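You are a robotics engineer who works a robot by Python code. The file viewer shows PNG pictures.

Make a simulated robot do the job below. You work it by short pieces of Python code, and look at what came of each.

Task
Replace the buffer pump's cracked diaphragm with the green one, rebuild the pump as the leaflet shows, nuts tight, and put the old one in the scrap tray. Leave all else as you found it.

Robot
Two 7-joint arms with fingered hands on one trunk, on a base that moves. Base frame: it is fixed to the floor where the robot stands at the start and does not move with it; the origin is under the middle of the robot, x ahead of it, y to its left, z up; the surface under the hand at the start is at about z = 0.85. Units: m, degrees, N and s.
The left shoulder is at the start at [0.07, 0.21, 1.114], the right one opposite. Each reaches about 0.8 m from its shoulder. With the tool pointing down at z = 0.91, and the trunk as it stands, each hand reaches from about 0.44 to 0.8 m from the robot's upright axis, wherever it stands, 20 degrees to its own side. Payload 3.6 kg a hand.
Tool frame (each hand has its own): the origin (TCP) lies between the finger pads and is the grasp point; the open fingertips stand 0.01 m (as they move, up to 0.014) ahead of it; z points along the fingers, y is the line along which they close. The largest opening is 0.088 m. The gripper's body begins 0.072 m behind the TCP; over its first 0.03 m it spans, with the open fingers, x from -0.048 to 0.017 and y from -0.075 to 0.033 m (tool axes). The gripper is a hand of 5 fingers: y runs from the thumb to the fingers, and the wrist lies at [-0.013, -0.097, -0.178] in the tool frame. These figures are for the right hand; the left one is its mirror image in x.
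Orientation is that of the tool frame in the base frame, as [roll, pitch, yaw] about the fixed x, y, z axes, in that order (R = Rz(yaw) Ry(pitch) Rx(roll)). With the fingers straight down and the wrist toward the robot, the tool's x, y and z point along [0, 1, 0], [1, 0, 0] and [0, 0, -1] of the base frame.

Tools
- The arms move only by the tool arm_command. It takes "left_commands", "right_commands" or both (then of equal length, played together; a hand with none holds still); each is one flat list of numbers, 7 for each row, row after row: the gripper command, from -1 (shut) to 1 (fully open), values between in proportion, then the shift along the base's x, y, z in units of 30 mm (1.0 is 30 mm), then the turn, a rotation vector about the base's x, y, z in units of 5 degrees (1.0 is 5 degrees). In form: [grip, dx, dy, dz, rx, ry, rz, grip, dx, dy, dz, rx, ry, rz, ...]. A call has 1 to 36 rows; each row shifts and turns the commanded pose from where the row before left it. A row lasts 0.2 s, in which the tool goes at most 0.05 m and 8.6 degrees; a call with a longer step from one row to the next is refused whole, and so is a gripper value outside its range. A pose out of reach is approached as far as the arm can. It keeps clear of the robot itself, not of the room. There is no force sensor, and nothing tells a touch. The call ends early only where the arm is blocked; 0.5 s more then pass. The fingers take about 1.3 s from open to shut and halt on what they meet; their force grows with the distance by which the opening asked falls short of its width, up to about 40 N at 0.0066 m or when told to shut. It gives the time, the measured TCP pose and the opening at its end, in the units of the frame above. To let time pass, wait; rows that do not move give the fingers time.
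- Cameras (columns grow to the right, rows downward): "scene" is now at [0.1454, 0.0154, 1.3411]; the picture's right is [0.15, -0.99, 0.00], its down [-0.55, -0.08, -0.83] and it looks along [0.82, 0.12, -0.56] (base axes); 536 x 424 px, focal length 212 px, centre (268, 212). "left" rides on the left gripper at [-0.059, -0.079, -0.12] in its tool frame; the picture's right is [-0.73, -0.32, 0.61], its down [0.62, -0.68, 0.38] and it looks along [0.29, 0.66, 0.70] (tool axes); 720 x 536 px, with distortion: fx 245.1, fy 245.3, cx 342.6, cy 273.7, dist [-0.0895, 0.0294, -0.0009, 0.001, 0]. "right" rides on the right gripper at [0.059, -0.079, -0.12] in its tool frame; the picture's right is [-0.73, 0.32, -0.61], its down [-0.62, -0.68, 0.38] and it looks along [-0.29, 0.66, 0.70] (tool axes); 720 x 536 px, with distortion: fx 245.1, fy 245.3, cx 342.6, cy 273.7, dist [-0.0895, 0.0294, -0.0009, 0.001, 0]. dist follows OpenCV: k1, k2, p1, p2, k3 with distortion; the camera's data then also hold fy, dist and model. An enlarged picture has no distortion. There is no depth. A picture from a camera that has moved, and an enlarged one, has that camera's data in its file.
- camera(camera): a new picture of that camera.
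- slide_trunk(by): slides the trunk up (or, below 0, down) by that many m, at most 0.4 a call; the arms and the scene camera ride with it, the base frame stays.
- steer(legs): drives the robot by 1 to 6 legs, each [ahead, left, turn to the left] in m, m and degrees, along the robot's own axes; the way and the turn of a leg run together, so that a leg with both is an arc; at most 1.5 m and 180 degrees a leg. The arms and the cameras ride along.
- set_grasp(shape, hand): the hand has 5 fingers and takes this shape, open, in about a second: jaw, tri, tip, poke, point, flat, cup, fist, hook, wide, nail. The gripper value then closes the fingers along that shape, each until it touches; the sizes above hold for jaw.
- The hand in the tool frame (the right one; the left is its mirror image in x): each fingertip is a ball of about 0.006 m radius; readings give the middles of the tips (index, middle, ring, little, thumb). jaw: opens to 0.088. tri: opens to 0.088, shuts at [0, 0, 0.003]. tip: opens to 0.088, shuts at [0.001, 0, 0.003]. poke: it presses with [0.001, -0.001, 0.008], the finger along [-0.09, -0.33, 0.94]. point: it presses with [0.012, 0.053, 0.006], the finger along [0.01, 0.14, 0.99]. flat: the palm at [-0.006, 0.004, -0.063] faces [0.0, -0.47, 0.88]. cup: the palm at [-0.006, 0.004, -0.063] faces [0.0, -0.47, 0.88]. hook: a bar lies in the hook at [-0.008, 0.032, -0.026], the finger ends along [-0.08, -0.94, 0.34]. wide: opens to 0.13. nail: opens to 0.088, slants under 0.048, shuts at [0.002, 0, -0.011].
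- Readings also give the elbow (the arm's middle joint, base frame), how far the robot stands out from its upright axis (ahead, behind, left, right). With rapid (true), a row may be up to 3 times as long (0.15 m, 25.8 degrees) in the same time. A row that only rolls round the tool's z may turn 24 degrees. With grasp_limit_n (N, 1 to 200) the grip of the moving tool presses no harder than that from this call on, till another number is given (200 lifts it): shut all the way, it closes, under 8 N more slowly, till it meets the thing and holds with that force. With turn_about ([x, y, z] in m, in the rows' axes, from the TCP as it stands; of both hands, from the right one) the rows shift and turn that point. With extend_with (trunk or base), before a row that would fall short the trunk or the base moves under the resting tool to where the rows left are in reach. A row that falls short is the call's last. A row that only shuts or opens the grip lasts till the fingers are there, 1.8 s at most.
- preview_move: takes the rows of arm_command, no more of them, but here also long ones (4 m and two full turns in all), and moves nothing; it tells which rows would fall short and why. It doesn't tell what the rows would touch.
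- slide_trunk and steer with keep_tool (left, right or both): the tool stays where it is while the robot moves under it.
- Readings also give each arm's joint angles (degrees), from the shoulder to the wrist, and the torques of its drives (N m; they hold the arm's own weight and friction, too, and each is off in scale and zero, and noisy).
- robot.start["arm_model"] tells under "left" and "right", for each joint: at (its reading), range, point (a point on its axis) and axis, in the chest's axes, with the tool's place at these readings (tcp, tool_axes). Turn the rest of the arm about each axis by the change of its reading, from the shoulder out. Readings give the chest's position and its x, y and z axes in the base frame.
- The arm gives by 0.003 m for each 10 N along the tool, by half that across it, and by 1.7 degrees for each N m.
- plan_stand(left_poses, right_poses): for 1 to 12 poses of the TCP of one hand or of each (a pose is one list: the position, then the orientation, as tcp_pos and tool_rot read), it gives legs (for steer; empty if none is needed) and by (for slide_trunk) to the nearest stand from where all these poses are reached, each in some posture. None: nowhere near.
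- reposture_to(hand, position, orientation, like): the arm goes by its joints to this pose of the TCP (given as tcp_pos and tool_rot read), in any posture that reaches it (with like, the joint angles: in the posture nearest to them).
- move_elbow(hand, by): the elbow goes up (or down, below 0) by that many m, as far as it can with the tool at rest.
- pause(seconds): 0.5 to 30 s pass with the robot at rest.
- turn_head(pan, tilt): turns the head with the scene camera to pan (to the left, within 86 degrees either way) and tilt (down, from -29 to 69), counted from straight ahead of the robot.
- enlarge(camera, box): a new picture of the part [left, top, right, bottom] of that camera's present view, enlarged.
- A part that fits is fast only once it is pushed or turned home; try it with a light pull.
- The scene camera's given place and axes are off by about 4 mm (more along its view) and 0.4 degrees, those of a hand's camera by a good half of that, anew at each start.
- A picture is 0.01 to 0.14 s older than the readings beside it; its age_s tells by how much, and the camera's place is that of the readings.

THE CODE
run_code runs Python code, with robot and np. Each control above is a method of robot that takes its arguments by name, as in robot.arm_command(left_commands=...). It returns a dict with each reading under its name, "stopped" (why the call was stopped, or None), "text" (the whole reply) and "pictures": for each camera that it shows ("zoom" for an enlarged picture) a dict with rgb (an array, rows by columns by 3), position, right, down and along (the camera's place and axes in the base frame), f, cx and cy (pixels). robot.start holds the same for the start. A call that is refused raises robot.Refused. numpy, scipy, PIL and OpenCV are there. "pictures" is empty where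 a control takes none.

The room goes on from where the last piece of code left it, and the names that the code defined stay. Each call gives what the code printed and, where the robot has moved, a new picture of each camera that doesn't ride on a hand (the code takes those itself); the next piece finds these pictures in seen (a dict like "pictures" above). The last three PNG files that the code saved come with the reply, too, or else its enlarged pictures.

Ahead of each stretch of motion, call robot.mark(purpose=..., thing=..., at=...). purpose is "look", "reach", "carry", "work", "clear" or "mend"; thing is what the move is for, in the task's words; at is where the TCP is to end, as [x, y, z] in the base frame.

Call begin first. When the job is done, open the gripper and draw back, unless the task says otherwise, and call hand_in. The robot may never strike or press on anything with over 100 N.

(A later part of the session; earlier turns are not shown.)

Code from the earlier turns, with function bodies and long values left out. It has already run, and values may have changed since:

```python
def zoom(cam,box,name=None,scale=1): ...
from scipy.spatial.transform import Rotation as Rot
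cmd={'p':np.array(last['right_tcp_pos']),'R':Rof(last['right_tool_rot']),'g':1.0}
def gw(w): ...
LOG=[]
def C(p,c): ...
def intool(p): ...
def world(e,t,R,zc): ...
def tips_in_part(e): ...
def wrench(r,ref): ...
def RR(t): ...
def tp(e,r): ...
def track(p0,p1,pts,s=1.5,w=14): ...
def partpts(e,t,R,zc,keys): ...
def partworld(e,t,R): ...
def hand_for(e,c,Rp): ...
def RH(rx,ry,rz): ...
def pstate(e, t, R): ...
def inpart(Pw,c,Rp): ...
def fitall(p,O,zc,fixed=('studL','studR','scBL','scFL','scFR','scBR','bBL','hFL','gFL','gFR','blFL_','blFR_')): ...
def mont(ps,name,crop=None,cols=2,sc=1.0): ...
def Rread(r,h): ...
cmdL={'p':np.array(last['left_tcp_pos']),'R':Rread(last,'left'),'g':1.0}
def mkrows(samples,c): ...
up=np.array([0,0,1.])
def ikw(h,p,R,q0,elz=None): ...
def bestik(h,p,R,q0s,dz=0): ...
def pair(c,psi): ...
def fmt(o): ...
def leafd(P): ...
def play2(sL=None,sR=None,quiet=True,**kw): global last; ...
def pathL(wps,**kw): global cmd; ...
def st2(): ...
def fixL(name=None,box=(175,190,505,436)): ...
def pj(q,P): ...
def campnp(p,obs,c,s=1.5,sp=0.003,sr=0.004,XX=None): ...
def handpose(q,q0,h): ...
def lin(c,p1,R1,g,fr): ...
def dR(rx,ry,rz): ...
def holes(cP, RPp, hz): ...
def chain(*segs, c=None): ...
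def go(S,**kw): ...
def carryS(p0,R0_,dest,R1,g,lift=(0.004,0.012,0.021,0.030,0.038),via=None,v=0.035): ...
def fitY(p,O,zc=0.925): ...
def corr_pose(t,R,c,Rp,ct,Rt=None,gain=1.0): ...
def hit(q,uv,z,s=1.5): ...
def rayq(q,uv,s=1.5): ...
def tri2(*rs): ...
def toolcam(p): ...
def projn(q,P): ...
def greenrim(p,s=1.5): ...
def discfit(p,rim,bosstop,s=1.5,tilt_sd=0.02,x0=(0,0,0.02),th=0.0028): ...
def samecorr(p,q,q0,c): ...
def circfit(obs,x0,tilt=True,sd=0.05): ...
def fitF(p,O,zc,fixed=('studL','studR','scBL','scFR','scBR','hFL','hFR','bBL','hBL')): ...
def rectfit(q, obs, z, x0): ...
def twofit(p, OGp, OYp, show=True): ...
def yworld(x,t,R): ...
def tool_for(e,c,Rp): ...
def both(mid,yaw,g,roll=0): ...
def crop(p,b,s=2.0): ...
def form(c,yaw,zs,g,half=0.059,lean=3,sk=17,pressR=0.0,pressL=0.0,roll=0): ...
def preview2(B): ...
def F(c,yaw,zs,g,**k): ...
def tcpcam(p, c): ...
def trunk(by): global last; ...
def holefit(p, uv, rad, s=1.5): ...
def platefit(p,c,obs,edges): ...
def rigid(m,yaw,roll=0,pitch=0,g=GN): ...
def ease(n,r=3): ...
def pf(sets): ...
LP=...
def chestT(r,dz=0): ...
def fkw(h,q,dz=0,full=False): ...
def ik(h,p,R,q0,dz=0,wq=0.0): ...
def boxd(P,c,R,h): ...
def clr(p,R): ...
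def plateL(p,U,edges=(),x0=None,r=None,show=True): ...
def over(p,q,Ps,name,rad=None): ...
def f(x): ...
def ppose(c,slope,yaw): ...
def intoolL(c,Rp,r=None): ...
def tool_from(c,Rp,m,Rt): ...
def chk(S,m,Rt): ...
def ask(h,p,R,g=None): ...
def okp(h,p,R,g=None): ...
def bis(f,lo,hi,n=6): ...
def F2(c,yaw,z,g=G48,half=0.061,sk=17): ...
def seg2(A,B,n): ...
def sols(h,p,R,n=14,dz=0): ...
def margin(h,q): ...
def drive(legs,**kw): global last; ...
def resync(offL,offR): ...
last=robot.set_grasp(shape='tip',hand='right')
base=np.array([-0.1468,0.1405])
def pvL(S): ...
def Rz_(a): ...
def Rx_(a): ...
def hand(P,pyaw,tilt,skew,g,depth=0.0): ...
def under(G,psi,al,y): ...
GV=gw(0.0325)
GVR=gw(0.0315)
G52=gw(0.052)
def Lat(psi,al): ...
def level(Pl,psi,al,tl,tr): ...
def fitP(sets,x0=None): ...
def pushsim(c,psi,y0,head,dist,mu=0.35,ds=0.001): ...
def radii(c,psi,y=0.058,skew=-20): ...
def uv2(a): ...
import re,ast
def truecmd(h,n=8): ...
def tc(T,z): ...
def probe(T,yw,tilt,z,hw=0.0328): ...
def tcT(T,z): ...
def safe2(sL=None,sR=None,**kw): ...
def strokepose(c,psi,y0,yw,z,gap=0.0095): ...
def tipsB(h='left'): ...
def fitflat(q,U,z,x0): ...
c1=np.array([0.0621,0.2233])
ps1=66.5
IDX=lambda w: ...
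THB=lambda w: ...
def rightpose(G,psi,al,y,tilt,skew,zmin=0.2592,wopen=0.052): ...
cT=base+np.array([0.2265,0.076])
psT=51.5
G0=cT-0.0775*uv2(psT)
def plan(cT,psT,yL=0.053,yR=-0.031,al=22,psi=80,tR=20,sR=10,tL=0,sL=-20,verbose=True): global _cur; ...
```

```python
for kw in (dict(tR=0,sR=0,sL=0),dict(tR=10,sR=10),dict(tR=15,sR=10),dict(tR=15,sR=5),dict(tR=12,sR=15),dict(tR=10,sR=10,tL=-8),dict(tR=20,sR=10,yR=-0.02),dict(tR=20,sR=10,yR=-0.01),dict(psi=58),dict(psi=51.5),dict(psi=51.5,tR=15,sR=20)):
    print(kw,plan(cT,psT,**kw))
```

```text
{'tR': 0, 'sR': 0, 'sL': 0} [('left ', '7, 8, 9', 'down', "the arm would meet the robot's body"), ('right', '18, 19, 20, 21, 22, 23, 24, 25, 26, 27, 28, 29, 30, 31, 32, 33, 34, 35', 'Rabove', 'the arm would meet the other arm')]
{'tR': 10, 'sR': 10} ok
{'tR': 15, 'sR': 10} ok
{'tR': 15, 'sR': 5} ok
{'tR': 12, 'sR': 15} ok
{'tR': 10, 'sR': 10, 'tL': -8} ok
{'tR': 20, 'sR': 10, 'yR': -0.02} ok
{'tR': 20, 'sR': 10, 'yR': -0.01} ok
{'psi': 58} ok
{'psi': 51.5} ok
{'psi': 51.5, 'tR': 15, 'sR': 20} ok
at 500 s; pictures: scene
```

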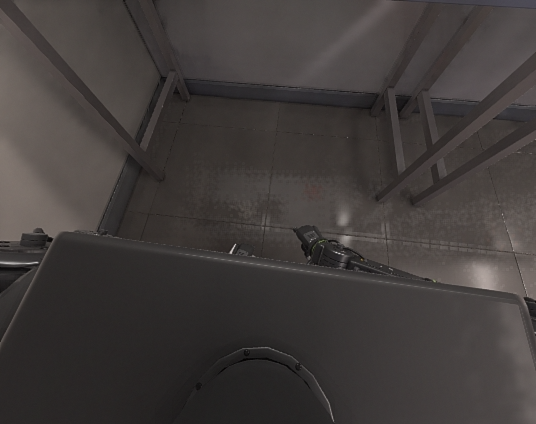

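```python
cmdL['p']=truecmd('left',4)
p,R=strokepose(c1,ps1,0.003,-10,0.2589,gap=0.0066); p=p+[0.0019,0.0002,0]
p0=cmdL['p'].copy(); R00=cmdL['R']
S=[(p0+[0,0,0.004],R00,1.0),(p0+[0,0,0.006]+(p-p0)*0.15,R00,1.0),(p0+[0,0,0.006]+(p-p0)*0.5,R,1.0),(p0+[0,0,0.005]+(p-p0)*0.85,R,1.0),(p+[0,0,0.003],R,1.0)]
print(pvL(S),p)
S+=[(p+[0,0,0.001],R,1.0),(p,R,1.0)]
robot.mark(purpose='mend',thing='steel plate',at=[float(x) for x in p])
play2(S,None)
st2(); print(np.round(tipsB()[[0,4]],4))
tp=(tipsB()[[0,4],:2]-c1)@np.array([uv2(ps1-90),uv2(ps1)]).T*1000; print(np.round(tp,1))
assert -31<tp[1,0]<-24 and tipsB()[4,2]<0.2586
play2([(cmdL['p'],cmdL['R'],gw(0.042))],None,grasp_limit_n=18)
st2(); print(np.round(tipsB()[[0,4]],4),last['left_joint torques'])
zl=zoom('left',[230,200,510,460],'zl.png',1.5)
zr=zoom('right',[0,90,270,310],'zr.png',1.5)
```

```text
left true-cmd mm [0.2 0.2 0.2] rot [0.09 0.23 0.46] reading-true [-1.9 -0.4 -1. ]
every row is in reach [0.089  0.2269 0.2608]
left 501.5 [0.0879, 0.2276, 0.2595] -cmd [-1.1  0.7 -1.3] rot [-0.   0.3 -0.5] w 0.0878 [[0.0, 49.1, 2.1], [0.0, -50.6, 0.6]] [16.2, 37.5, -97.4, 105.1, -28.8, -65.9, 97.7]
right 501.5 [0.1257, 0.0591, 0.3497] -cmd [-0.5 -1.3  0.1] rot [-0.1 -0.3  0. ] w 0.0859 [[-0.5, 49.9, 2.1], [0.1, -49.3, 1.0]] [9.4, 45.8, -74.8, 123.4, -10.8, -57.2, 57.0]
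[[0.1362 0.2186 0.258 ]
 [0.0382 0.2368 0.2583]]
[[ 69.8  25.3]
 [-27.3   2.8]]
left 503.5 [0.0881, 0.2278, 0.2597] -cmd [-0.9  0.9 -1.1] rot [-0.   0.3 -0.5] w 0.0416 [[-0.3, 26.5, 4.0], [-0.1, -28.1, 2.0]] [16.3, 37.5, -97.4, 105.1, -28.7, -65.9, 97.7]
right 503.5 [0.1257, 0.0591, 0.3497] -cmd [-0.5 -1.3  0.1] rot [-0.1 -0.3  0. ] w 0.0859 [[-0.5, 49.9, 2.1], [0.1, -49.3, 1.0]] [9.4, 45.8, -74.8, 123.4, -10.8, -57.2, 57.0]
[[0.1141 0.2227 0.256 ]
 [0.0605 0.2328 0.2574]] [2.94, 1.25, 1.69, 2.46, -0.68, -0.33, 0.04]
at 504 s; pictures: scene, zl.png, zr.png
```

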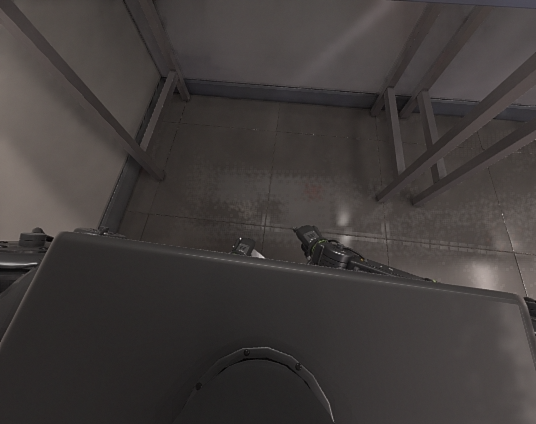

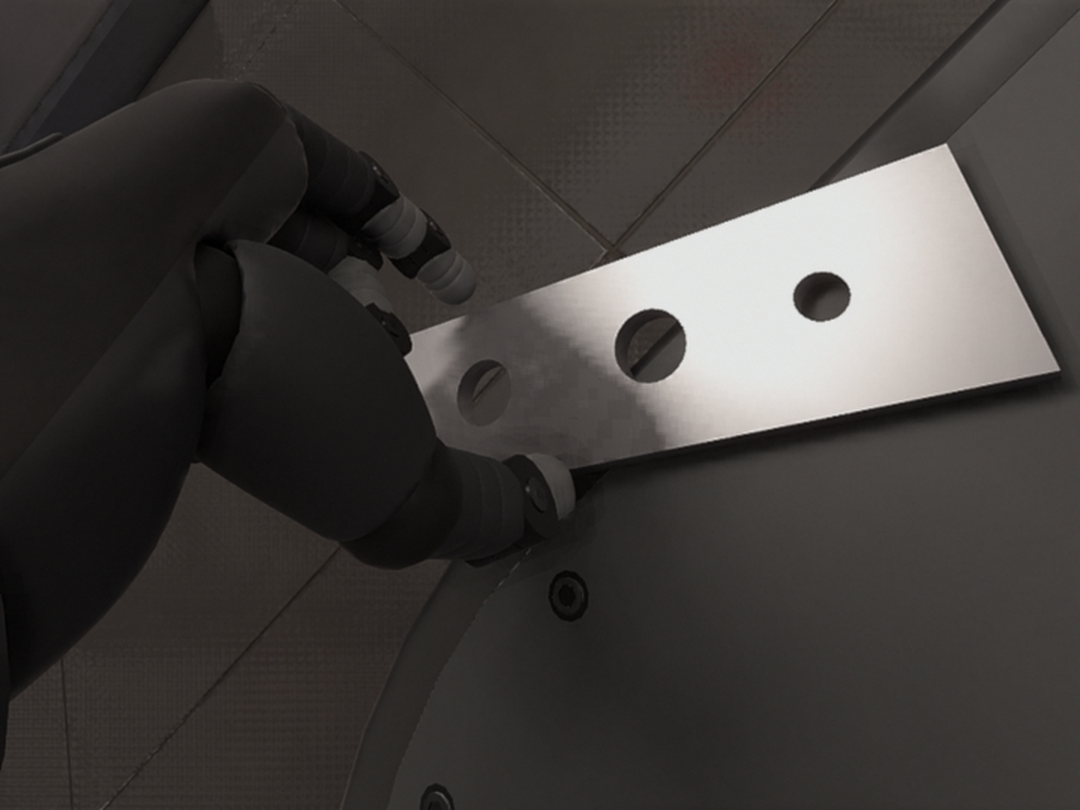

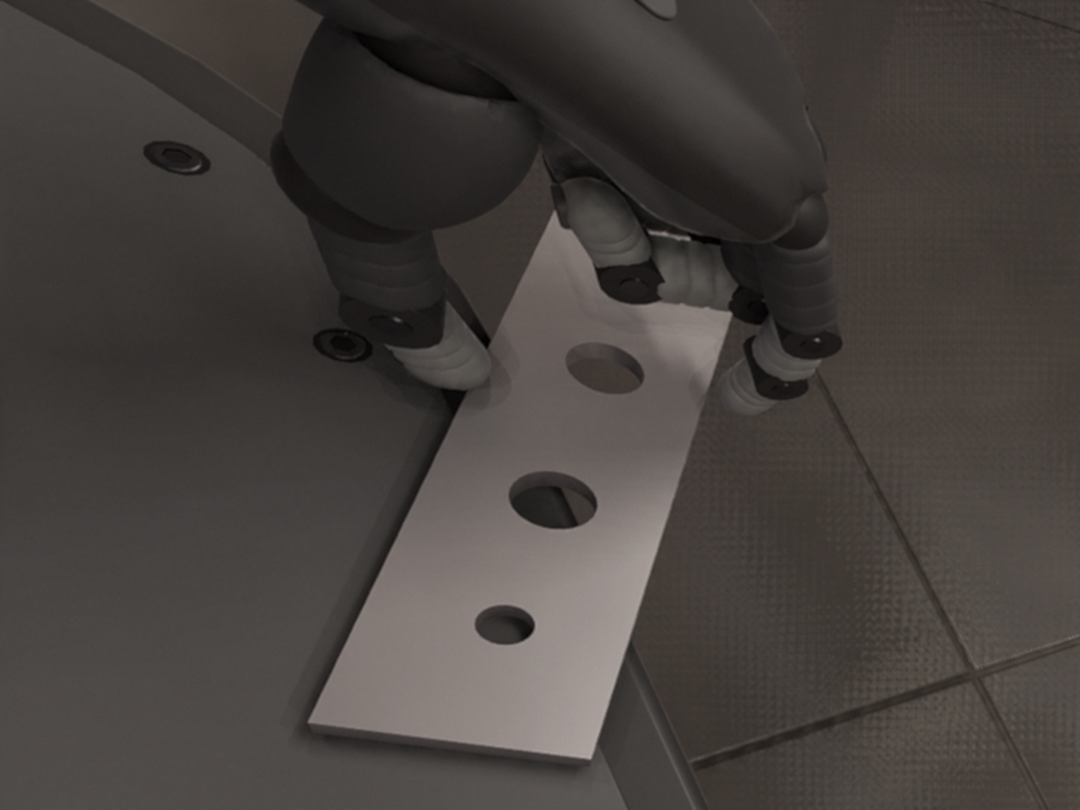

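```python
UL={'h2':(484,392),'h3':(651,346),'h4':(822,296),'C':(947,143),'D':(1060,371)}
UR={'h2':(604,368),'h3':(553,499),'h4':(505,624),'C':(592,759),'D':(308,723)}
xa=fitflat(C(zl,'left'),UL,None,[0.08,0.22,-30]); xb=fitflat(C(zr,'right'),UR,None,[0.08,0.22,-30])
a=fitP([(C(zl,'left'),UL)]);b=fitP([(C(zr,'right'),UR)])
c2=xb[:2].copy(); ps2=90+(xa[2]+xb[2])/2
print(c2-base,np.linalg.norm(c2-base),ps2)
for y,sk in((0.053,-20),(0.055,-20),(0.057,-20),(0.055,-25),(0.053,-28)): print(y,sk,radii(c2,ps2,y,sk),'thumb y',round(y+0.0223*np.sin(np.radians(-sk)),4))
```

```text
rms 0.63 [  0.0784   0.2143 -31.0556   0.2521]
rms 0.44 [  0.0794   0.2154 -30.9271   0.2547]
rms 0.58 top centre [0.0784 0.2143 0.2519] rpy [ -0.11  -0.75 -31.08]
rms 0.4 top centre [0.0793 0.2153 0.2548] rpy [ -0.29   0.06 -30.88]
[0.2262 0.0749] 0.23824946113285 59.00868383513928
0.053 -20 [0.2748 0.2762 0.2866 0.2898] thumb y 0.0606
0.055 -20 [0.2766 0.2779 0.2882 0.2913] thumb y 0.0626
0.057 -20 [0.2784 0.2797 0.2898 0.2929] thumb y 0.0646
0.055 -25 [0.2794 0.2799 0.2863 0.2887] thumb y 0.0644
0.053 -28 [0.2793 0.2793 0.2836 0.2855] thumb y 0.0635
at 504 s; pictures: none, as the robot has not moved
```

```python
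cmdL['p']=truecmd('left',4)
G0=c2-0.0775*uv2(ps2); GO=gw(0.054)
def Ldown(yL,sL,depth=0.002):
    pd,Rd,_=hand(under(G0,ps2,0,yL),ps2-90,0,sL,GO,depth); pd=pd+[0.0003,0.0012,0]
    p0=cmdL['p']
    S=[(p0+[0,0,0.003],cmdL['R'],GO)]
    sv_=dict(cmdL); cmdL['p']=p0+[0,0,0.003]; cmdL['g']=GO
    S+=pathL([(p0+[0,0,0.02],cmdL['R'],GO),(np.r_[pd[:2],0.280],Rd,GO),(np.r_[pd[:2],0.268],Rd,GO)],v=0.012,w=7,rnd=0.008,ramp=1.0)
    cmdL.update(sv_)
    S+=[(np.r_[pd[:2],z],Rd,GO) for z in np.linspace(0.268,pd[2],6)[1:]]
    return S
for yL,sL in((0.055,-25),(0.054,-25),(0.053,-25),(0.052,-25),(0.051,-25),(0.056,-20),(0.054,-20)):
    S=Ldown(yL,sL); print(yL,sL,len(S),pvL(S)[:150])
for kw in (dict(psi=59),dict(psi=68),dict(psi=59,tR=15),dict(psi=59,tR=10)):
    print(kw,plan(c2,ps2,yL=0.055,sL=-25,**kw))
for psi in(59,70,80):
    p,R,rel,lift=rightpose(G0,psi,22,-0.031,17,10); q,e=ik('right',p,R,np.array(last['right_joint angles']),wq=0.002)
    L=hand(under(G0,psi,22,0.055),psi-90,0,-25,GV); q2,e2=ik('left',L[0],L[1],np.array(last['left_joint angles']),wq=0.002)
    print(psi,np.round(q),round(e,2),np.round(q2),round(e2,2),rel,lift)
```

```text
left true-cmd mm [ 0.1  0.1 -0.3] rot [-0.34  0.09  0.21] reading-true [-1.   0.8 -0.7]
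0.055 -25 16 every row is in reach
0.054 -25 16 every row is in reach
0.053 -25 16 every row is in reach
0.052 -25 16 every row is in reach
0.051 -25 16 every row is in reach
0.056 -20 16 every row is in reach
0.054 -20 16 every row is in reach
{'psi': 59} ok
{'psi': 68} ok
{'psi': 59, 'tR': 15} ok
{'psi': 59, 'tR': 10} ok
59 [-24.   4. -56.  88. -63. -58. 106.] 0.0 [  29.   52. -100.  111.   -9.  -29.   53.] 0.0 [[23.5, -28.0, -7.1], [-26.5, -36.7, -5.1]] 0.0060234777281826385
70 [-20.  11. -62.  91. -56. -55. 101.] 0.0 [ 20.  54. -95. 114. -21. -37.  67.] 0.0 [[23.5, -28.0, -7.1], [-26.5, -36.7, -5.1]] 0.0060234777281826385
80 [-15.  16. -67.  94. -50. -52.  96.] 0.0 [ 13.  54. -93. 116. -29. -45.  77.] 0.0 [[23.5, -28.0, -7.1], [-26.5, -36.7, -5.1]] 0.006023477728182638
at 504 s; pictures: scene
```

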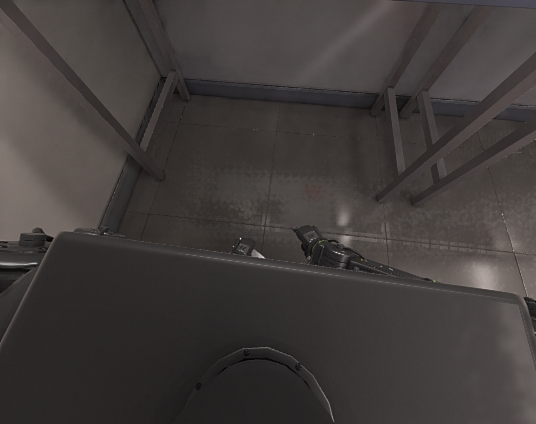

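```python
yL,sL=0.054,-25
S=Ldown(yL,sL)
robot.mark(purpose='mend',thing='steel plate',at=[float(x) for x in S[-1][0]])
safe2(S,None)
st2()
Rp2=Rz_(ps2-90); O2=np.r_[c2,0.2489]
print('tips in plate frame (underside z=0)',np.round((tipsB()[[0,4]]-O2)@Rp2*1000,1).tolist(),last['left_joint torques'])
zl=zoom('left',[200,130,520,430],'zl.png',1.5)
zr=zoom('right',[20,70,290,290],'zr.png',1.5)
```

```text
left 507.2 [0.1077, 0.2638, 0.239] -cmd [ 0.9 -0.1  0.6] rot [-0.1 -0.3 -0.1] w 0.0553 [[-0.1, 33.0, 4.2], [0.4, -34.3, 1.6]] [32.2, 46.1, -108.2, 98.1, -25.2, -23.7, 72.3]
right 507.2 [0.1257, 0.0592, 0.3497] -cmd [-0.5 -1.2  0.1] rot [-0.1 -0.3  0. ] w 0.0859 [[-0.5, 49.9, 2.1], [0.1, -49.3, 1.0]] [9.4, 45.9, -74.8, 123.5, -10.8, -57.3, 57.0]
tips in plate frame (underside z=0) [[29.2, 42.0, -14.0], [-31.5, 71.0, -11.6]] [5.25, 2.8, 2.68, 1.52, -0.42, -0.19, 0.03]
at 507 s; pictures: scene, zl.png, zr.png
```

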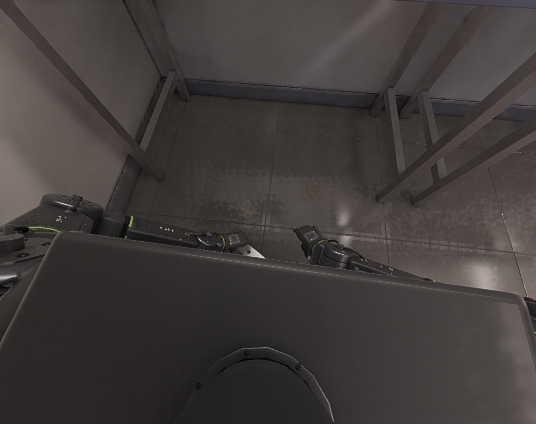

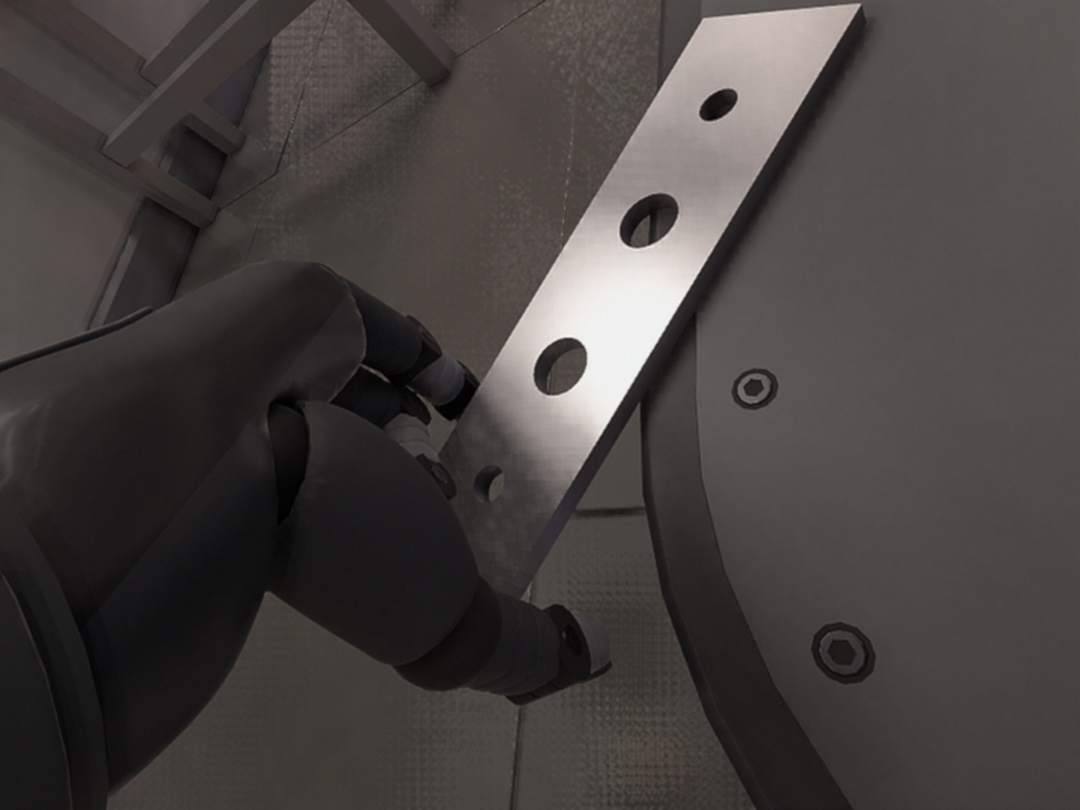

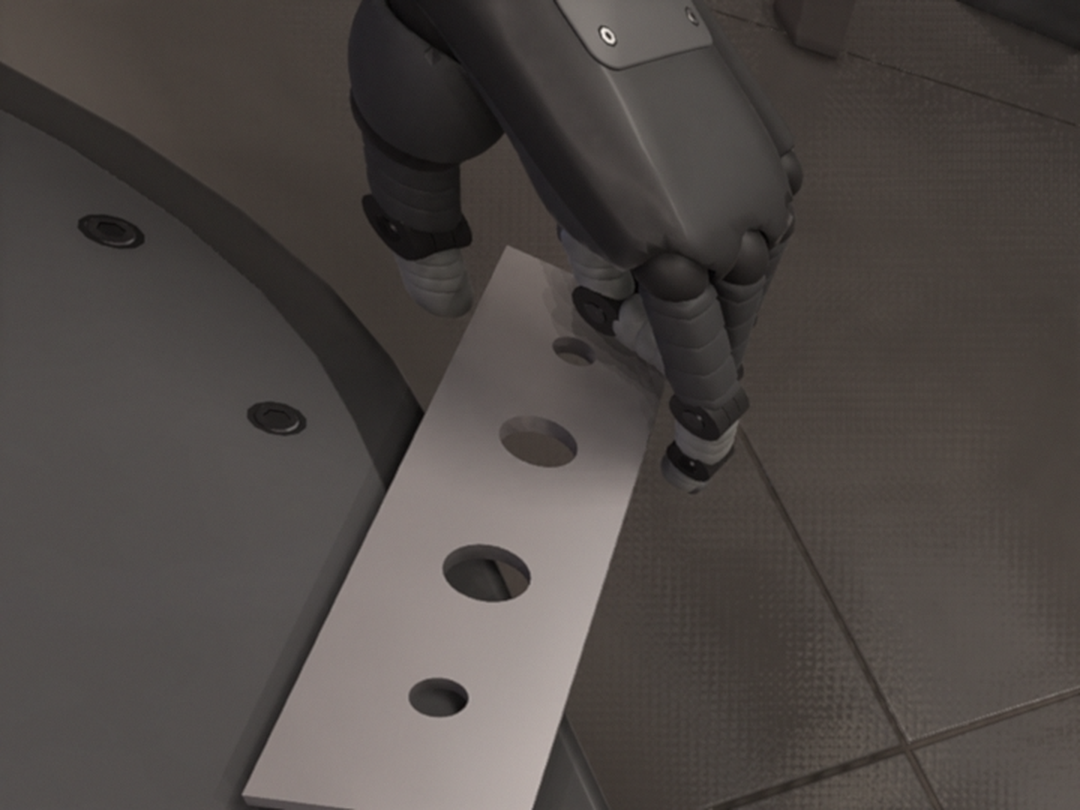

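```python
GVL=gw(0.033)
cmdL['p']=truecmd('left',4)
u2=np.r_[uv2(ps2),0]; x2=np.r_[uv2(ps2-90),0]
pA=cmdL['p']-0.003*u2+0.0003*x2; RA=cmdL['R']
robot.mark(purpose='mend',thing='steel plate',at=[float(x) for x in pA+[0,0,0.007]])
safe2([((cmdL['p']+pA)/2,RA,GO),(pA,RA,GO),(pA,RA,GVL)],None,grasp_limit_n=10)
st2(); print('tips',np.round((tipsB()[[0,4]]-O2)@Rp2*1000,1).tolist(),last['left_joint torques'])
zl=zoom('left',[200,130,520,430],'zl.png',1.5)
zr=zoom('right',[20,70,290,290],'zr.png',1.5)
```

```text
left true-cmd mm [-0.1 -0.5  0.1] rot [-0.13  0.27  0.1 ] reading-true [1.  0.4 0.5]
left 509.2 [0.1063, 0.2606, 0.2374] -cmd [ 0.8 -0.1 -1.1] rot [ 0.  -0.4 -0.1] w 0.0268 [[-0.8, 19.4, 2.8], [0.3, -20.7, 2.1]] [33.5, 45.1, -110.3, 97.7, -26.7, -24.5, 75.0]
right 509.2 [0.1257, 0.0591, 0.3497] -cmd [-0.5 -1.3  0.1] rot [-0.1 -0.3  0. ] w 0.0859 [[-0.5, 49.9, 2.1], [0.1, -49.3, 1.0]] [9.3, 45.8, -74.9, 123.3, -10.9, -57.1, 57.0]
tips [[17.1, 43.7, -14.2], [-18.8, 61.7, -13.7]] [5.9, 3.34, 2.35, 1.9, -0.36, -0.1, 0.02]
at 509 s; pictures: scene, zl.png, zr.png
```

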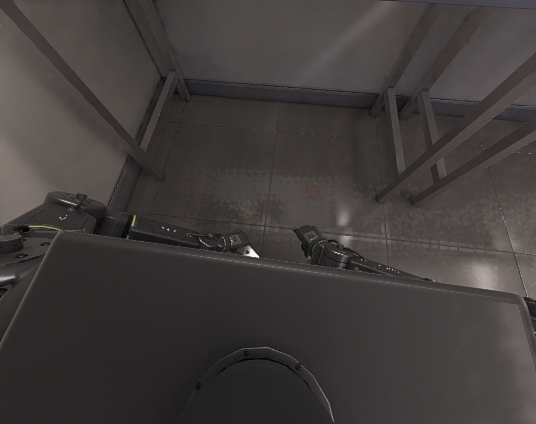

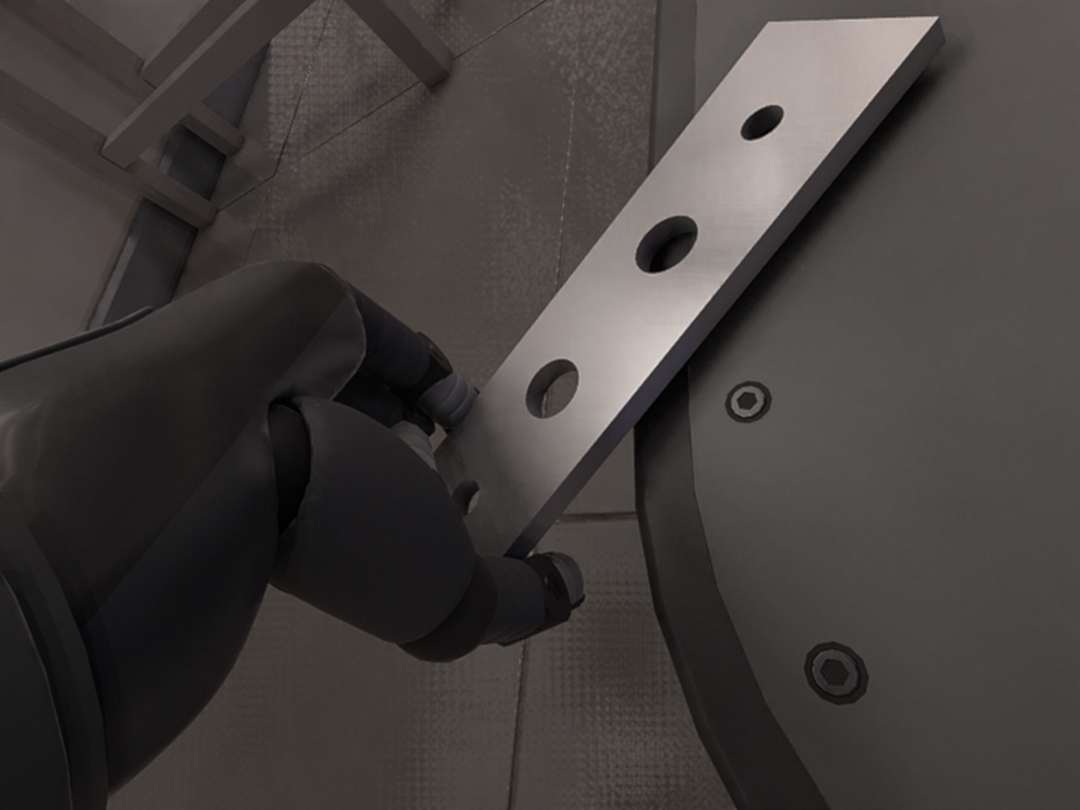

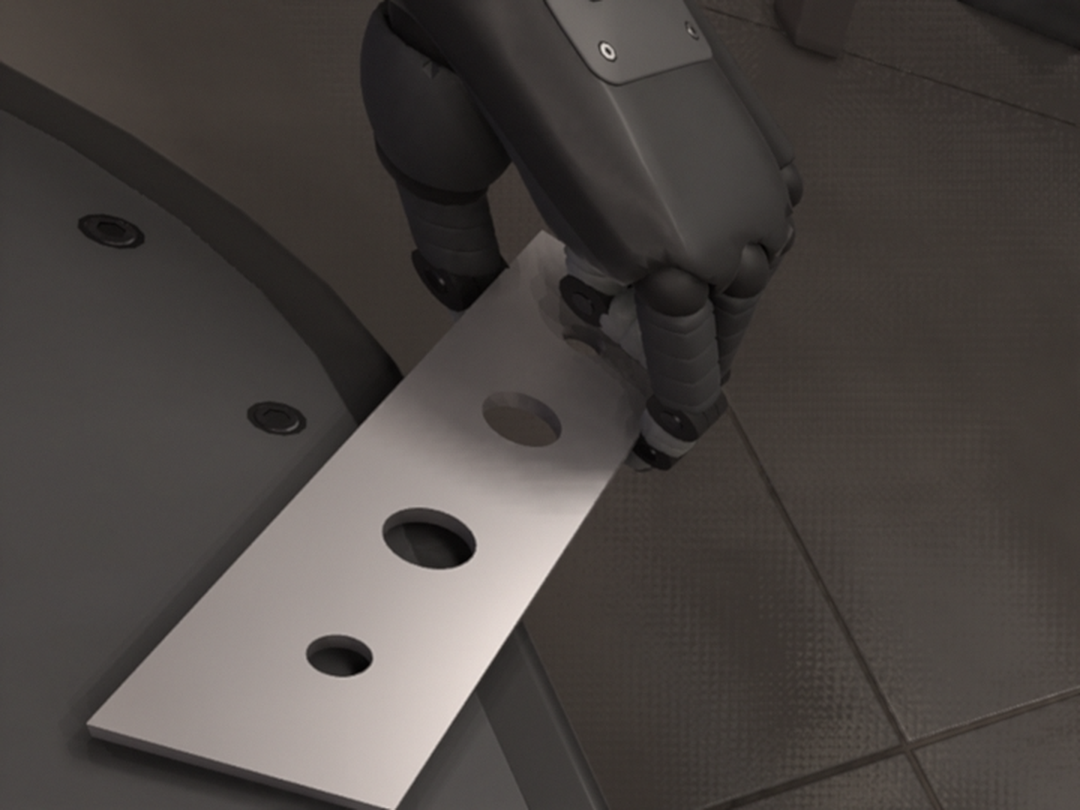

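```python
UL={'h2':(552,388),'h3':(667,244),'h4':(762,122),'C':(769,22),'D':(938,16)}
UR={'h2':(521,419),'h3':(429,538),'h4':(339,655),'D':(87,724),'B':(542,231)}
x0=np.r_[0.075,0.22,0.257,0.03,0,-0.7]
a=fitP([(C(zl,'left'),UL)],x0);b=fitP([(C(zr,'right'),UR)],x0)
for cc,Rp in(a,b):
    print('tips',np.round((tipsB()-cc)@Rp*1000+[0,0,5.7],1).tolist())
    print('corner z',[round(float((cc+Rp@(np.array(LP[k])-[0,0,0.0057]))[2]),4) for k in 'ABCD'])
print(last['text'])
```

```text
rms 0.53 top centre [0.0734 0.2204 0.2546] rpy [ -0.06   6.86 -40.33]
rms 0.46 top centre [0.0752 0.2225 0.2557] rpy [  0.63   4.31 -40.64]
tips [[19.8, 46.0, -11.9], [-5.3, 59.5, 32.8], [-5.1, 73.9, 39.5], [-4.0, 82.1, 44.6], [-18.3, 57.9, -15.9]]
corner z [0.2465, 0.2512, 0.2466, 0.2514]
tips [[18.8, 43.0, -14.4], [-4.3, 57.0, 31.2], [-3.9, 71.5, 37.7], [-2.7, 79.8, 42.7], [-19.5, 54.8, -16.9]]
corner z [0.2494, 0.2523, 0.2476, 0.2506]
time: 509.2
left_tcp_pos: [0.1063, 0.2606, 0.2374]
left_tool_rot: [179.8, -0.3, 33.9]
left_grip_width: 0.0268
left_shape: tip
left_fingertips: [[-0.0008, 0.0194, 0.0028], [0.0072, -0.0029, -0.0446], [0.0214, -0.0059, -0.0512], [0.0298, -0.0065, -0.0561], [0.0003, -0.0207, 0.0021]]
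left_joint angles: [33.5, 45.1, -110.3, 97.7, -26.7, -24.5, 75.0]
left_joint torques: [5.9, 3.34, 2.35, 1.9, -0.36, -0.1, 0.02]
left_elbow: [0.0432, 0.5497, 0.6278]
right_tcp_pos: [0.1257, 0.0591, 0.3497]
right_tool_rot: [179.8, 0.2, 120.0]
right_grip_width: 0.0859
right_shape: tip
right_fingertips: [[-0.0005, 0.0499, 0.0021], [-0.0064, -0.0027, -0.0398], [-0.0212, -0.0064, -0.0473], [-0.0296, -0.0072, -0.0519], [0.0001, -0.0493, 0.001]]
right_joint angles: [9.3, 45.8, -74.9, 123.3, -10.9, -57.1, 57.0]
right_joint torques: [4.04, 3.37, 1.71, 4.96, -0.37, 0.32, -0.06]
right_elbow: [-0.0317, -0.2717, 0.6016]
left joints allow a turn about the tool's z of: [10.0, 0.0]
trunk travel left (down, up): [-0.365, 0.575]
robot x, y, heading: [-0.1513, 0.1405, -0.3]
stands out: [0.328, 0.267, 0.483, 0.479]
chest position: [-0.1486, 0.1396, 0.8307]
chest axes: [[1.0, -0.0001, -0.0013], [0.0001, 1.0, -0.0001], [0.0013, 0.0001, 1.0]]
head pan, tilt: [8.0, 68.8]
at 509 s; pictures: none, as the robot has not moved
```

```python
seenk=None
for r in LOG:
    for h in('left','right'):
        if h+'_shape' not in r: continue
        sh=r[h+'_shape']
        if r['time']>330 and (h=='left' or r['time']<470):
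            ft=np.round(np.array(r[h+'_fingertips'])*1000,1)
            key=(h,sh,round(r[h+'_grip_width'],4))
            if globals().get('_k'+h)!=key:
                print(r['time'],h[0],sh,r[h+'_grip_width'],'I',ft[0,1:].tolist(),'M',ft[1,1:].tolist(),'R',ft[2,1:].tolist(),'T',ft[4,1:].tolist())
            globals()['_k'+h]=key
```

```text
330.4 l nail 0.0476 I [29.6, -10.9] M [-2.7, -39.7] R [-5.9, -47.1] T [-31.3, -10.3]
330.4 r jaw 0.0071 I [8.1, 3.9] M [9.5, 3.0] R [3.3, -0.1] T [-11.6, 2.1]
331.9 r jaw 0.008 I [8.0, 3.3] M [9.3, 3.3] R [3.3, -0.1] T [-12.0, 2.2]
333.1 r jaw 0.0065 I [8.0, 3.3] M [9.9, 4.1] R [3.3, -0.1] T [-12.0, 2.2]
337.0 r jaw 0.0685 I [39.1, 3.7] M [39.4, 3.6] R [38.9, 0.0] T [-40.3, 2.2]
339.0 r jaw 0.0507 I [33.5, 3.2] M [33.2, 3.0] R [31.1, -0.1] T [-31.6, 3.0]
342.2 r jaw 0.0501 I [33.5, 3.2] M [33.2, 3.0] R [33.5, -0.4] T [-32.0, 3.3]
345.4 r jaw 0.0494 I [33.5, 3.2] M [33.2, 3.0] R [32.1, 1.0] T [-32.0, 3.3]
349.5 r jaw 0.0655 I [39.5, 2.9] M [39.0, 2.3] R [40.6, 1.4] T [-40.7, 1.1]
352.8 r jaw 0.0432 I [30.3, 3.8] M [29.6, 3.2] R [30.0, -0.6] T [-28.5, 2.7]
354.0 r jaw 0.0439 I [30.1, 4.4] M [29.8, 3.6] R [29.1, 0.6] T [-28.5, 2.7]
357.2 r jaw 0.0879 I [49.4, 2.1] M [49.7, 3.4] R [50.4, -0.5] T [-50.0, 0.6]
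362.1 r tri 0.0437 I [29.1, 1.9] M [28.7, 2.9] R [-3.6, -55.2] T [-30.0, 2.2]
363.2 r tri 0.0433 I [29.1, 1.9] M [28.7, 2.9] R [-3.6, -55.2] T [-29.4, 2.1]
365.7 r tri 0.0675 I [40.2, 2.6] M [39.7, 2.5] R [-6.2, -47.0] T [-41.6, 3.0]
367.4 r tri 0.0472 I [29.1, 3.3] M [29.7, 3.3] R [-6.1, -53.1] T [-30.6, 2.2]
369.9 r tri 0.0661 I [38.4, 3.8] M [38.8, 3.6] R [-6.3, -46.4] T [-40.0, 2.1]
372.0 r tri 0.045 I [29.8, 3.3] M [29.9, 2.6] R [-3.3, -54.2] T [-28.8, 2.5]
374.9 r tri 0.043 I [29.4, 3.1] M [29.6, 2.6] R [-3.0, -54.3] T [-28.8, 2.5]
379.8 r tri 0.0436 I [29.4, 3.1] M [30.4, 3.7] R [-3.0, -54.3] T [-28.6, 2.8]
381.1 r tri 0.0686 I [38.8, 4.1] M [39.4, 4.4] R [-5.6, -47.2] T [-40.6, 3.9]
385.0 r tri 0.0798 I [45.6, 4.4] M [44.8, 4.4] R [-5.7, -46.9] T [-46.2, 1.1]
385.9 r jaw 0.0822 I [46.0, 3.8] M [49.8, 3.6] R [43.2, 2.3] T [-50.0, 0.6]
387.6 r jaw 0.0734 I [38.6, 5.1] M [40.0, 3.1] R [40.4, 0.4] T [-39.9, 3.0]
389.0 r jaw 0.055 I [34.7, 4.4] M [33.4, 2.9] R [33.1, -0.6] T [-31.2, 2.9]
392.6 r jaw 0.0554 I [33.9, 4.4] M [33.4, 2.3] R [33.1, -0.6] T [-32.1, 3.3]
394.2 r jaw 0.0552 I [34.2, 3.9] M [34.1, 3.2] R [33.1, -0.6] T [-31.6, 2.7]
396.1 r jaw 0.0493 I [33.1, 3.3] M [31.9, 3.0] R [31.8, -0.4] T [-29.0, 2.8]
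397.3 r jaw 0.0708 I [41.6, 2.8] M [41.1, 2.9] R [40.5, 0.3] T [-40.6, 2.9]
402.5 r jaw 0.0701 I [40.4, 4.0] M [41.1, 2.9] R [40.5, 0.3] T [-40.8, 2.9]
403.4 r nail 0.0761 I [48.7, 2.0] M [-2.2, -39.1] R [-5.3, -42.7] T [-51.1, 1.2]
408.9 r nail 0.0478 I [29.3, -10.9] M [-3.5, -39.7] R [-5.9, -45.6] T [-29.9, -11.2]
410.4 l nail 0.038 I [24.3, -10.7] M [-2.6, -46.7] R [-6.4, -52.3] T [-25.8, -9.8]
410.4 r nail 0.0377 I [23.8, -11.2] M [-3.0, -46.0] R [-6.0, -51.6] T [-25.1, -11.7]
411.5 l nail 0.0371 I [24.2, -10.4] M [-1.6, -48.7] R [-3.9, -54.7] T [-25.8, -9.8]
411.5 r nail 0.037 I [23.8, -11.2] M [-2.1, -49.2] R [-3.9, -55.3] T [-26.3, -11.1]
416.3 l nail 0.0223 I [17.9, -11.3] M [-3.3, -39.3] R [-5.8, -47.9] T [-17.3, -11.4]
416.3 r nail 0.0217 I [16.6, -9.9] M [-4.7, -40.4] R [-6.0, -46.5] T [-17.5, -10.0]
420.6 l nail 0.048 I [30.1, -9.9] M [-3.3, -39.3] R [-5.8, -47.9] T [-30.3, -10.9]
420.6 r nail 0.0487 I [30.4, -10.1] M [-4.7, -40.4] R [-6.0, -46.5] T [-31.5, -10.4]
421.9 r nail 0.0481 I [30.4, -10.1] M [-4.7, -40.4] R [-6.0, -46.5] T [-31.5, -10.4]
422.8 l nail 0.0392 I [25.4, -11.0] M [-3.5, -42.6] R [-6.5, -47.7] T [-26.0, -11.7]
422.8 r nail 0.0379 I [24.1, -10.5] M [-3.1, -42.8] R [-6.0, -48.9] T [-25.5, -10.8]
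423.8 l nail 0.0351 I [25.4, -11.0] M [-2.4, -49.0] R [-4.1, -53.4] T [-25.3, -10.1]
423.8 r nail 0.0347 I [24.1, -10.5] M [-3.5, -48.7] R [-5.3, -54.4] T [-24.9, -10.4]
424.9 l nail 0.0347 I [25.4, -11.0] M [-2.4, -49.0] R [-4.4, -55.0] T [-25.3, -10.1]
426.6 l nail 0.0345 I [25.4, -11.0] M [-2.4, -49.0] R [-4.4, -55.0] T [-24.4, -10.1]
426.6 r nail 0.0341 I [23.8, -10.5] M [-2.8, -48.9] R [-4.3, -56.1] T [-23.7, -9.8]
428.6 l nail 0.0347 I [25.9, -9.7] M [-2.4, -49.0] R [-4.4, -55.0] T [-24.8, -11.9]
428.6 r nail 0.0337 I [25.1, -9.9] M [-2.8, -48.9] R [-4.3, -56.1] T [-24.2, -10.1]
432.7 l nail 0.0334 I [24.2, -9.5] M [-2.4, -49.0] R [-4.4, -55.0] T [-23.1, -12.3]
432.7 r nail 0.0331 I [24.9, -9.4] M [-2.8, -48.9] R [-4.3, -56.1] T [-22.2, -10.8]
435.5 l nail 0.0214 I [16.6, -9.8] M [-3.7, -40.1] R [-6.4, -47.0] T [-18.5, -11.2]
435.5 r nail 0.0234 I [17.4, -11.0] M [-2.7, -39.8] R [-6.4, -47.3] T [-17.8, -11.9]
439.5 l nail 0.049 I [30.2, -10.0] M [-3.7, -40.1] R [-6.4, -47.0] T [-31.5, -10.9]
439.5 r nail 0.0479 I [29.0, -11.0] M [-2.7, -39.8] R [-6.4, -47.3] T [-31.6, -11.1]
440.4 l tri 0.0793 I [49.2, 1.7] M [46.0, 4.0] R [-6.4, -47.0] T [-50.4, 0.8]
443.1 l tri 0.0577 I [35.0, 2.3] M [34.5, 2.7] R [-6.4, -47.0] T [-36.3, 2.1]
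444.2 l tri 0.0481 I [30.3, 3.4] M [29.4, 2.7] R [-6.4, -47.0] T [-31.5, 2.6]
445.5 l tri 0.0332 I [22.6, 3.5] M [23.0, 2.6] R [-5.7, -51.3] T [-24.7, 2.4]
446.7 l tri 0.0338 I [22.9, 2.8] M [23.0, 2.6] R [-3.8, -54.1] T [-24.7, 2.4]
451.4 l tri 0.0234 I [18.3, 3.5] M [17.9, 2.9] R [-6.0, -45.7] T [-18.3, 1.6]
455.1 l tri 0.0667 I [37.8, 4.0] M [38.2, 4.3] R [-6.0, -45.7] T [-39.3, 3.6]
456.0 l jaw 0.0873 I [48.9, 3.0] M [48.7, 4.4] R [42.4, 2.0] T [-50.3, 0.9]
458.0 l jaw 0.0569 I [33.3, 3.2] M [34.3, 3.6] R [33.6, -0.1] T [-36.0, 2.7]
459.0 l jaw 0.0481 I [29.3, 3.3] M [30.0, 3.5] R [28.4, 0.4] T [-30.7, 3.4]
460.7 l jaw 0.0246 I [16.5, 2.5] M [14.5, 2.8] R [14.9, 0.5] T [-16.0, 0.8]
462.2 l jaw 0.0245 I [18.8, 3.6] M [17.3, 4.8] R [14.9, 0.5] T [-20.4, 2.2]
465.1 l jaw 0.0219 I [17.4, 2.5] M [12.7, 3.1] R [11.1, -0.3] T [-16.9, 1.7]
466.0 l jaw 0.011 I [4.8, 0.4] M [6.2, 0.3] R [8.7, -0.8] T [2.3, -3.8]
468.5 l jaw 0.0125 I [12.5, 3.1] M [12.1, 2.5] R [11.7, -0.3] T [-13.1, 2.5]
477.4 l jaw 0.0475 I [30.1, 3.0] M [30.3, 3.3] R [30.3, -0.4] T [-30.8, 3.1]
479.3 l tip 0.0866 I [48.1, 2.0] M [-2.7, -39.1] R [-6.1, -47.4] T [-50.3, 0.8]
488.8 l tip 0.0521 I [31.2, 3.9] M [-3.5, -39.9] R [-5.7, -45.8] T [-32.1, 2.9]
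491.4 l tip 0.0541 I [31.2, 3.9] M [-3.5, -39.9] R [-5.7, -45.8] T [-32.8, 3.0]
493.8 l tip 0.0678 I [38.8, 4.4] M [-3.5, -39.9] R [-5.7, -45.8] T [-40.1, 3.1]
497.5 l tip 0.0868 I [49.3, 2.3] M [-3.5, -39.9] R [-5.7, -45.8] T [-50.3, 1.1]
499.5 l tip 0.0419 I [27.1, 4.3] M [-3.5, -39.9] R [-4.7, -46.8] T [-28.2, 2.9]
501.5 l tip 0.0878 I [49.1, 2.1] M [-3.5, -39.9] R [-4.7, -46.8] T [-50.6, 0.6]
503.5 l tip 0.0416 I [26.5, 4.0] M [-3.5, -39.9] R [-5.9, -47.3] T [-28.1, 2.0]
507.2 l tip 0.0553 I [33.0, 4.2] M [-3.5, -39.9] R [-5.7, -45.9] T [-34.3, 1.6]
509.2 l tip 0.0268 I [19.4, 2.8] M [-2.9, -44.6] R [-5.9, -51.2] T [-20.7, 2.1]
at 509 s; pictures: none, as the robot has not moved
```

```python
cP=(a[0]+np.array([0,0.0022,0.0022])+b[0])/2; ps3=49.5
G1=cP[:2]-0.0775*uv2(ps3); print(cP,G1-base)
cmdL['p']=truecmd('left',4)
PL0=cmdL['p'].copy(); RL0=cmdL['R'].copy(); VD=np.array([0,0,-0.013])
V0=PL0+RL0@VD; Gp=np.r_[G1,0.2489]
def Llift(al,tilt,dpsi=0):
    ax=np.r_[uv2(ps3-90),0]; Z=Rz_(dpsi)
    V=Gp+Z@Rot.from_rotvec(np.radians(al)*ax).apply(V0-Gp)
    R=Z@Rot.from_rotvec(np.radians(tilt)*ax).as_matrix()@RL0
    return (V-R@VD,R,GVL)
S=[Llift(0,0)]+[Llift(7*f,3.5*f) for f in ease(5,2)]
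robot.mark(purpose='mend',thing='steel plate',at=[float(x) for x in S[-1][0]])
safe2(S,None,grasp_limit_n=4)
st2(); print(np.round(np.array(last['left_fingertips'])*1000,1).tolist(),last['left_joint torques'])
zl=zoom('left',[200,130,520,430],'zl.png',1.5)
zr=zoom('right',[10,70,300,310],'zr.png',1.5)
```

```text
[0.0743 0.2225 0.2562] [0.1708 0.0231]
left true-cmd mm [-0.2 -0.2  0.1] rot [-0.02  0.15 -0.22] reading-true [ 1.1  0.1 -1.2]
left 510.9 [0.104, 0.2596, 0.2529] -cmd [-0.9 -0.5 -1.1] rot [0.  0.2 0. ] w 0.0279 [[-0.6, 19.5, 2.8], [0.3, -20.7, 2.1]] [35.9, 45.7, -112.9, 102.8, -23.1, -31.5, 70.7]
right 510.9 [0.1257, 0.0592, 0.3497] -cmd [-0.5 -1.2  0.1] rot [-0.1 -0.3  0. ] w 0.0859 [[-0.5, 49.9, 2.1], [0.1, -49.3, 1.0]] [9.3, 45.8, -74.9, 123.3, -10.9, -57.1, 57.0]
[[-0.6, 19.5, 2.8], [7.7, -3.4, -42.1], [20.8, -4.6, -47.7], [31.2, -6.9, -52.5], [0.3, -20.7, 2.1]] [6.18, 2.66, 2.42, 2.13, -0.41, -0.17, 0.0]
at 511 s; pictures: scene, zl.png, zr.png
```

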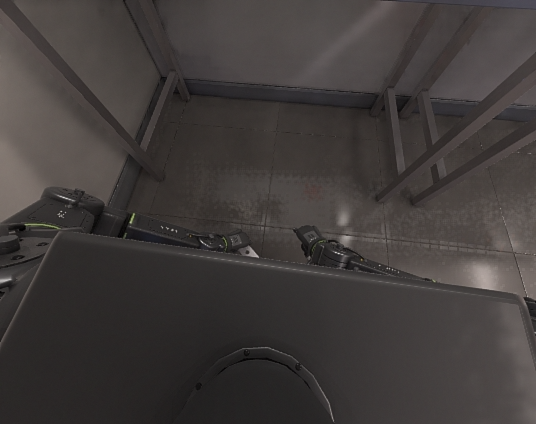

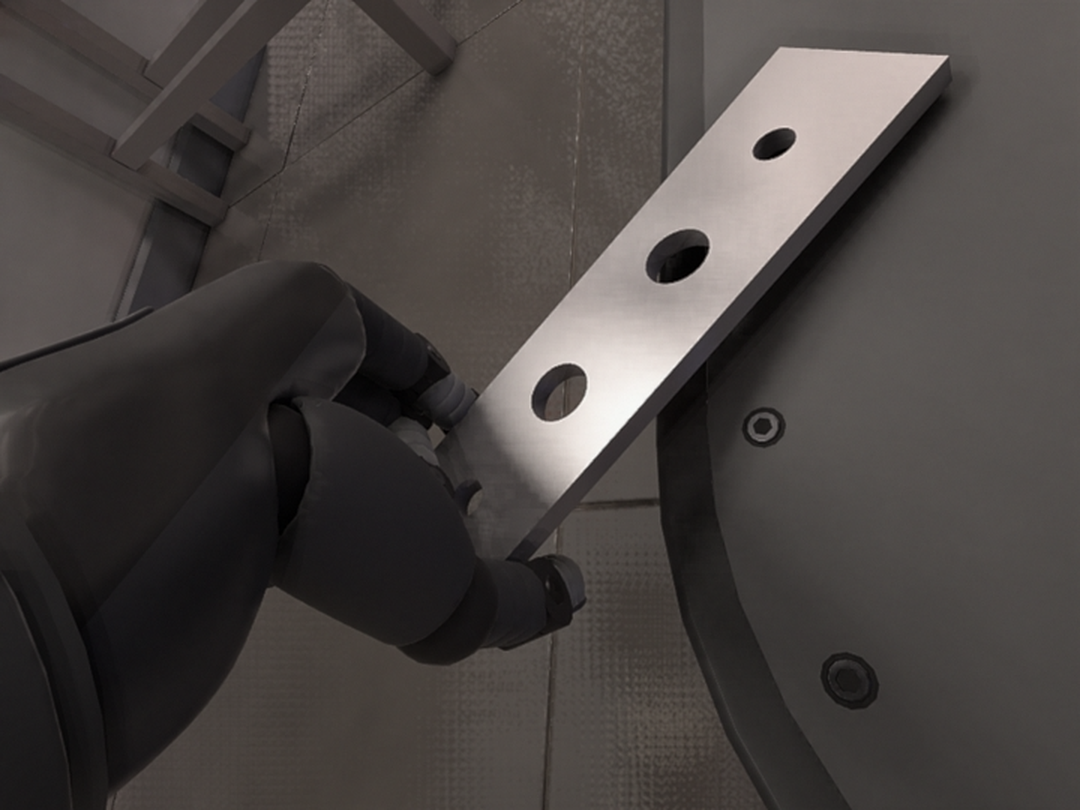

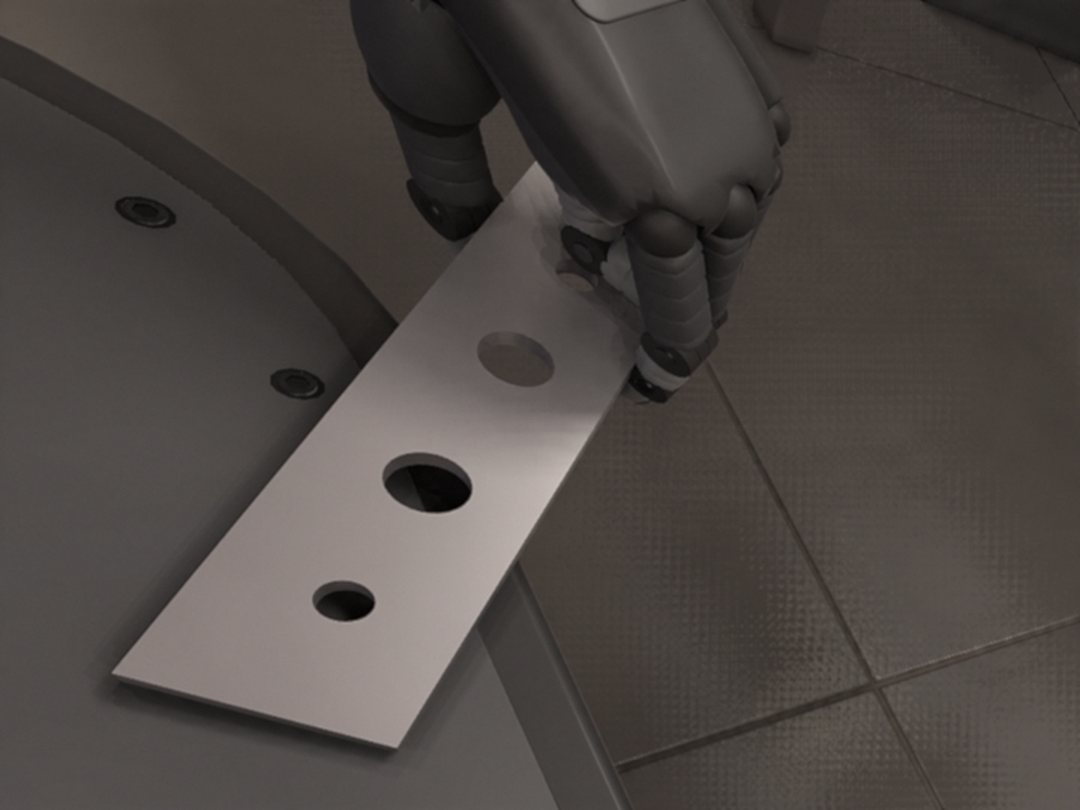

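```python
def rep(cc,Rp,hands=('left',)):
    u=Rp[:,1]; x=Rp[:,0]
    print('  psi',round(np.degrees(np.arctan2(u[1],u[0])),1),'slope',round(np.degrees(np.arcsin(u[2])),1),'roll(front down+)',round(-np.degrees(np.arcsin(x[2])),1),'corner z',[round(float((cc+Rp@(np.array(LP[k])-[0,0,0.0057]))[2]),4) for k in 'ABCD'])
    for h in hands: print('  ',h,'idx,thumb',np.round((tipsB(h)[[0,4]]-cc)@Rp*1000+[0,0,5.7],1).tolist())
UL={'h2':(559,392),'h3':(678,256),'h4':(774,143),'C':(780,47),'D':(948,56)}
UR={'h2':(515,359),'h3':(427,483),'h4':(344,601),'D':(113,672),'C':(397,746)}
a=fitP([(C(zl,'left'),UL)],x0);rep(*a);b=fitP([(C(zr,'right'),UR)],x0);rep(*b)
```

```text
rms 0.53 top centre [0.0712 0.2178 0.2631] rpy [  7.37   3.99 -39.74]
  psi 49.7 slope 7.4 roll(front down+) 4.0 corner z [0.266, 0.2688, 0.2462, 0.2489]
   left idx,thumb [[17.9, 45.3, -12.4], [-20.4, 57.1, -15.1]]
rms 0.33 top centre [0.0732 0.2214 0.2644] rpy [  7.42   4.44 -39.84]
  psi 49.6 slope 7.4 roll(front down+) 4.4 corner z [0.2672, 0.2703, 0.2473, 0.2503]
   left idx,thumb [[18.8, 41.2, -13.1], [-19.6, 52.9, -16.1]]
at 511 s; pictures: none, as the robot has not moved
```

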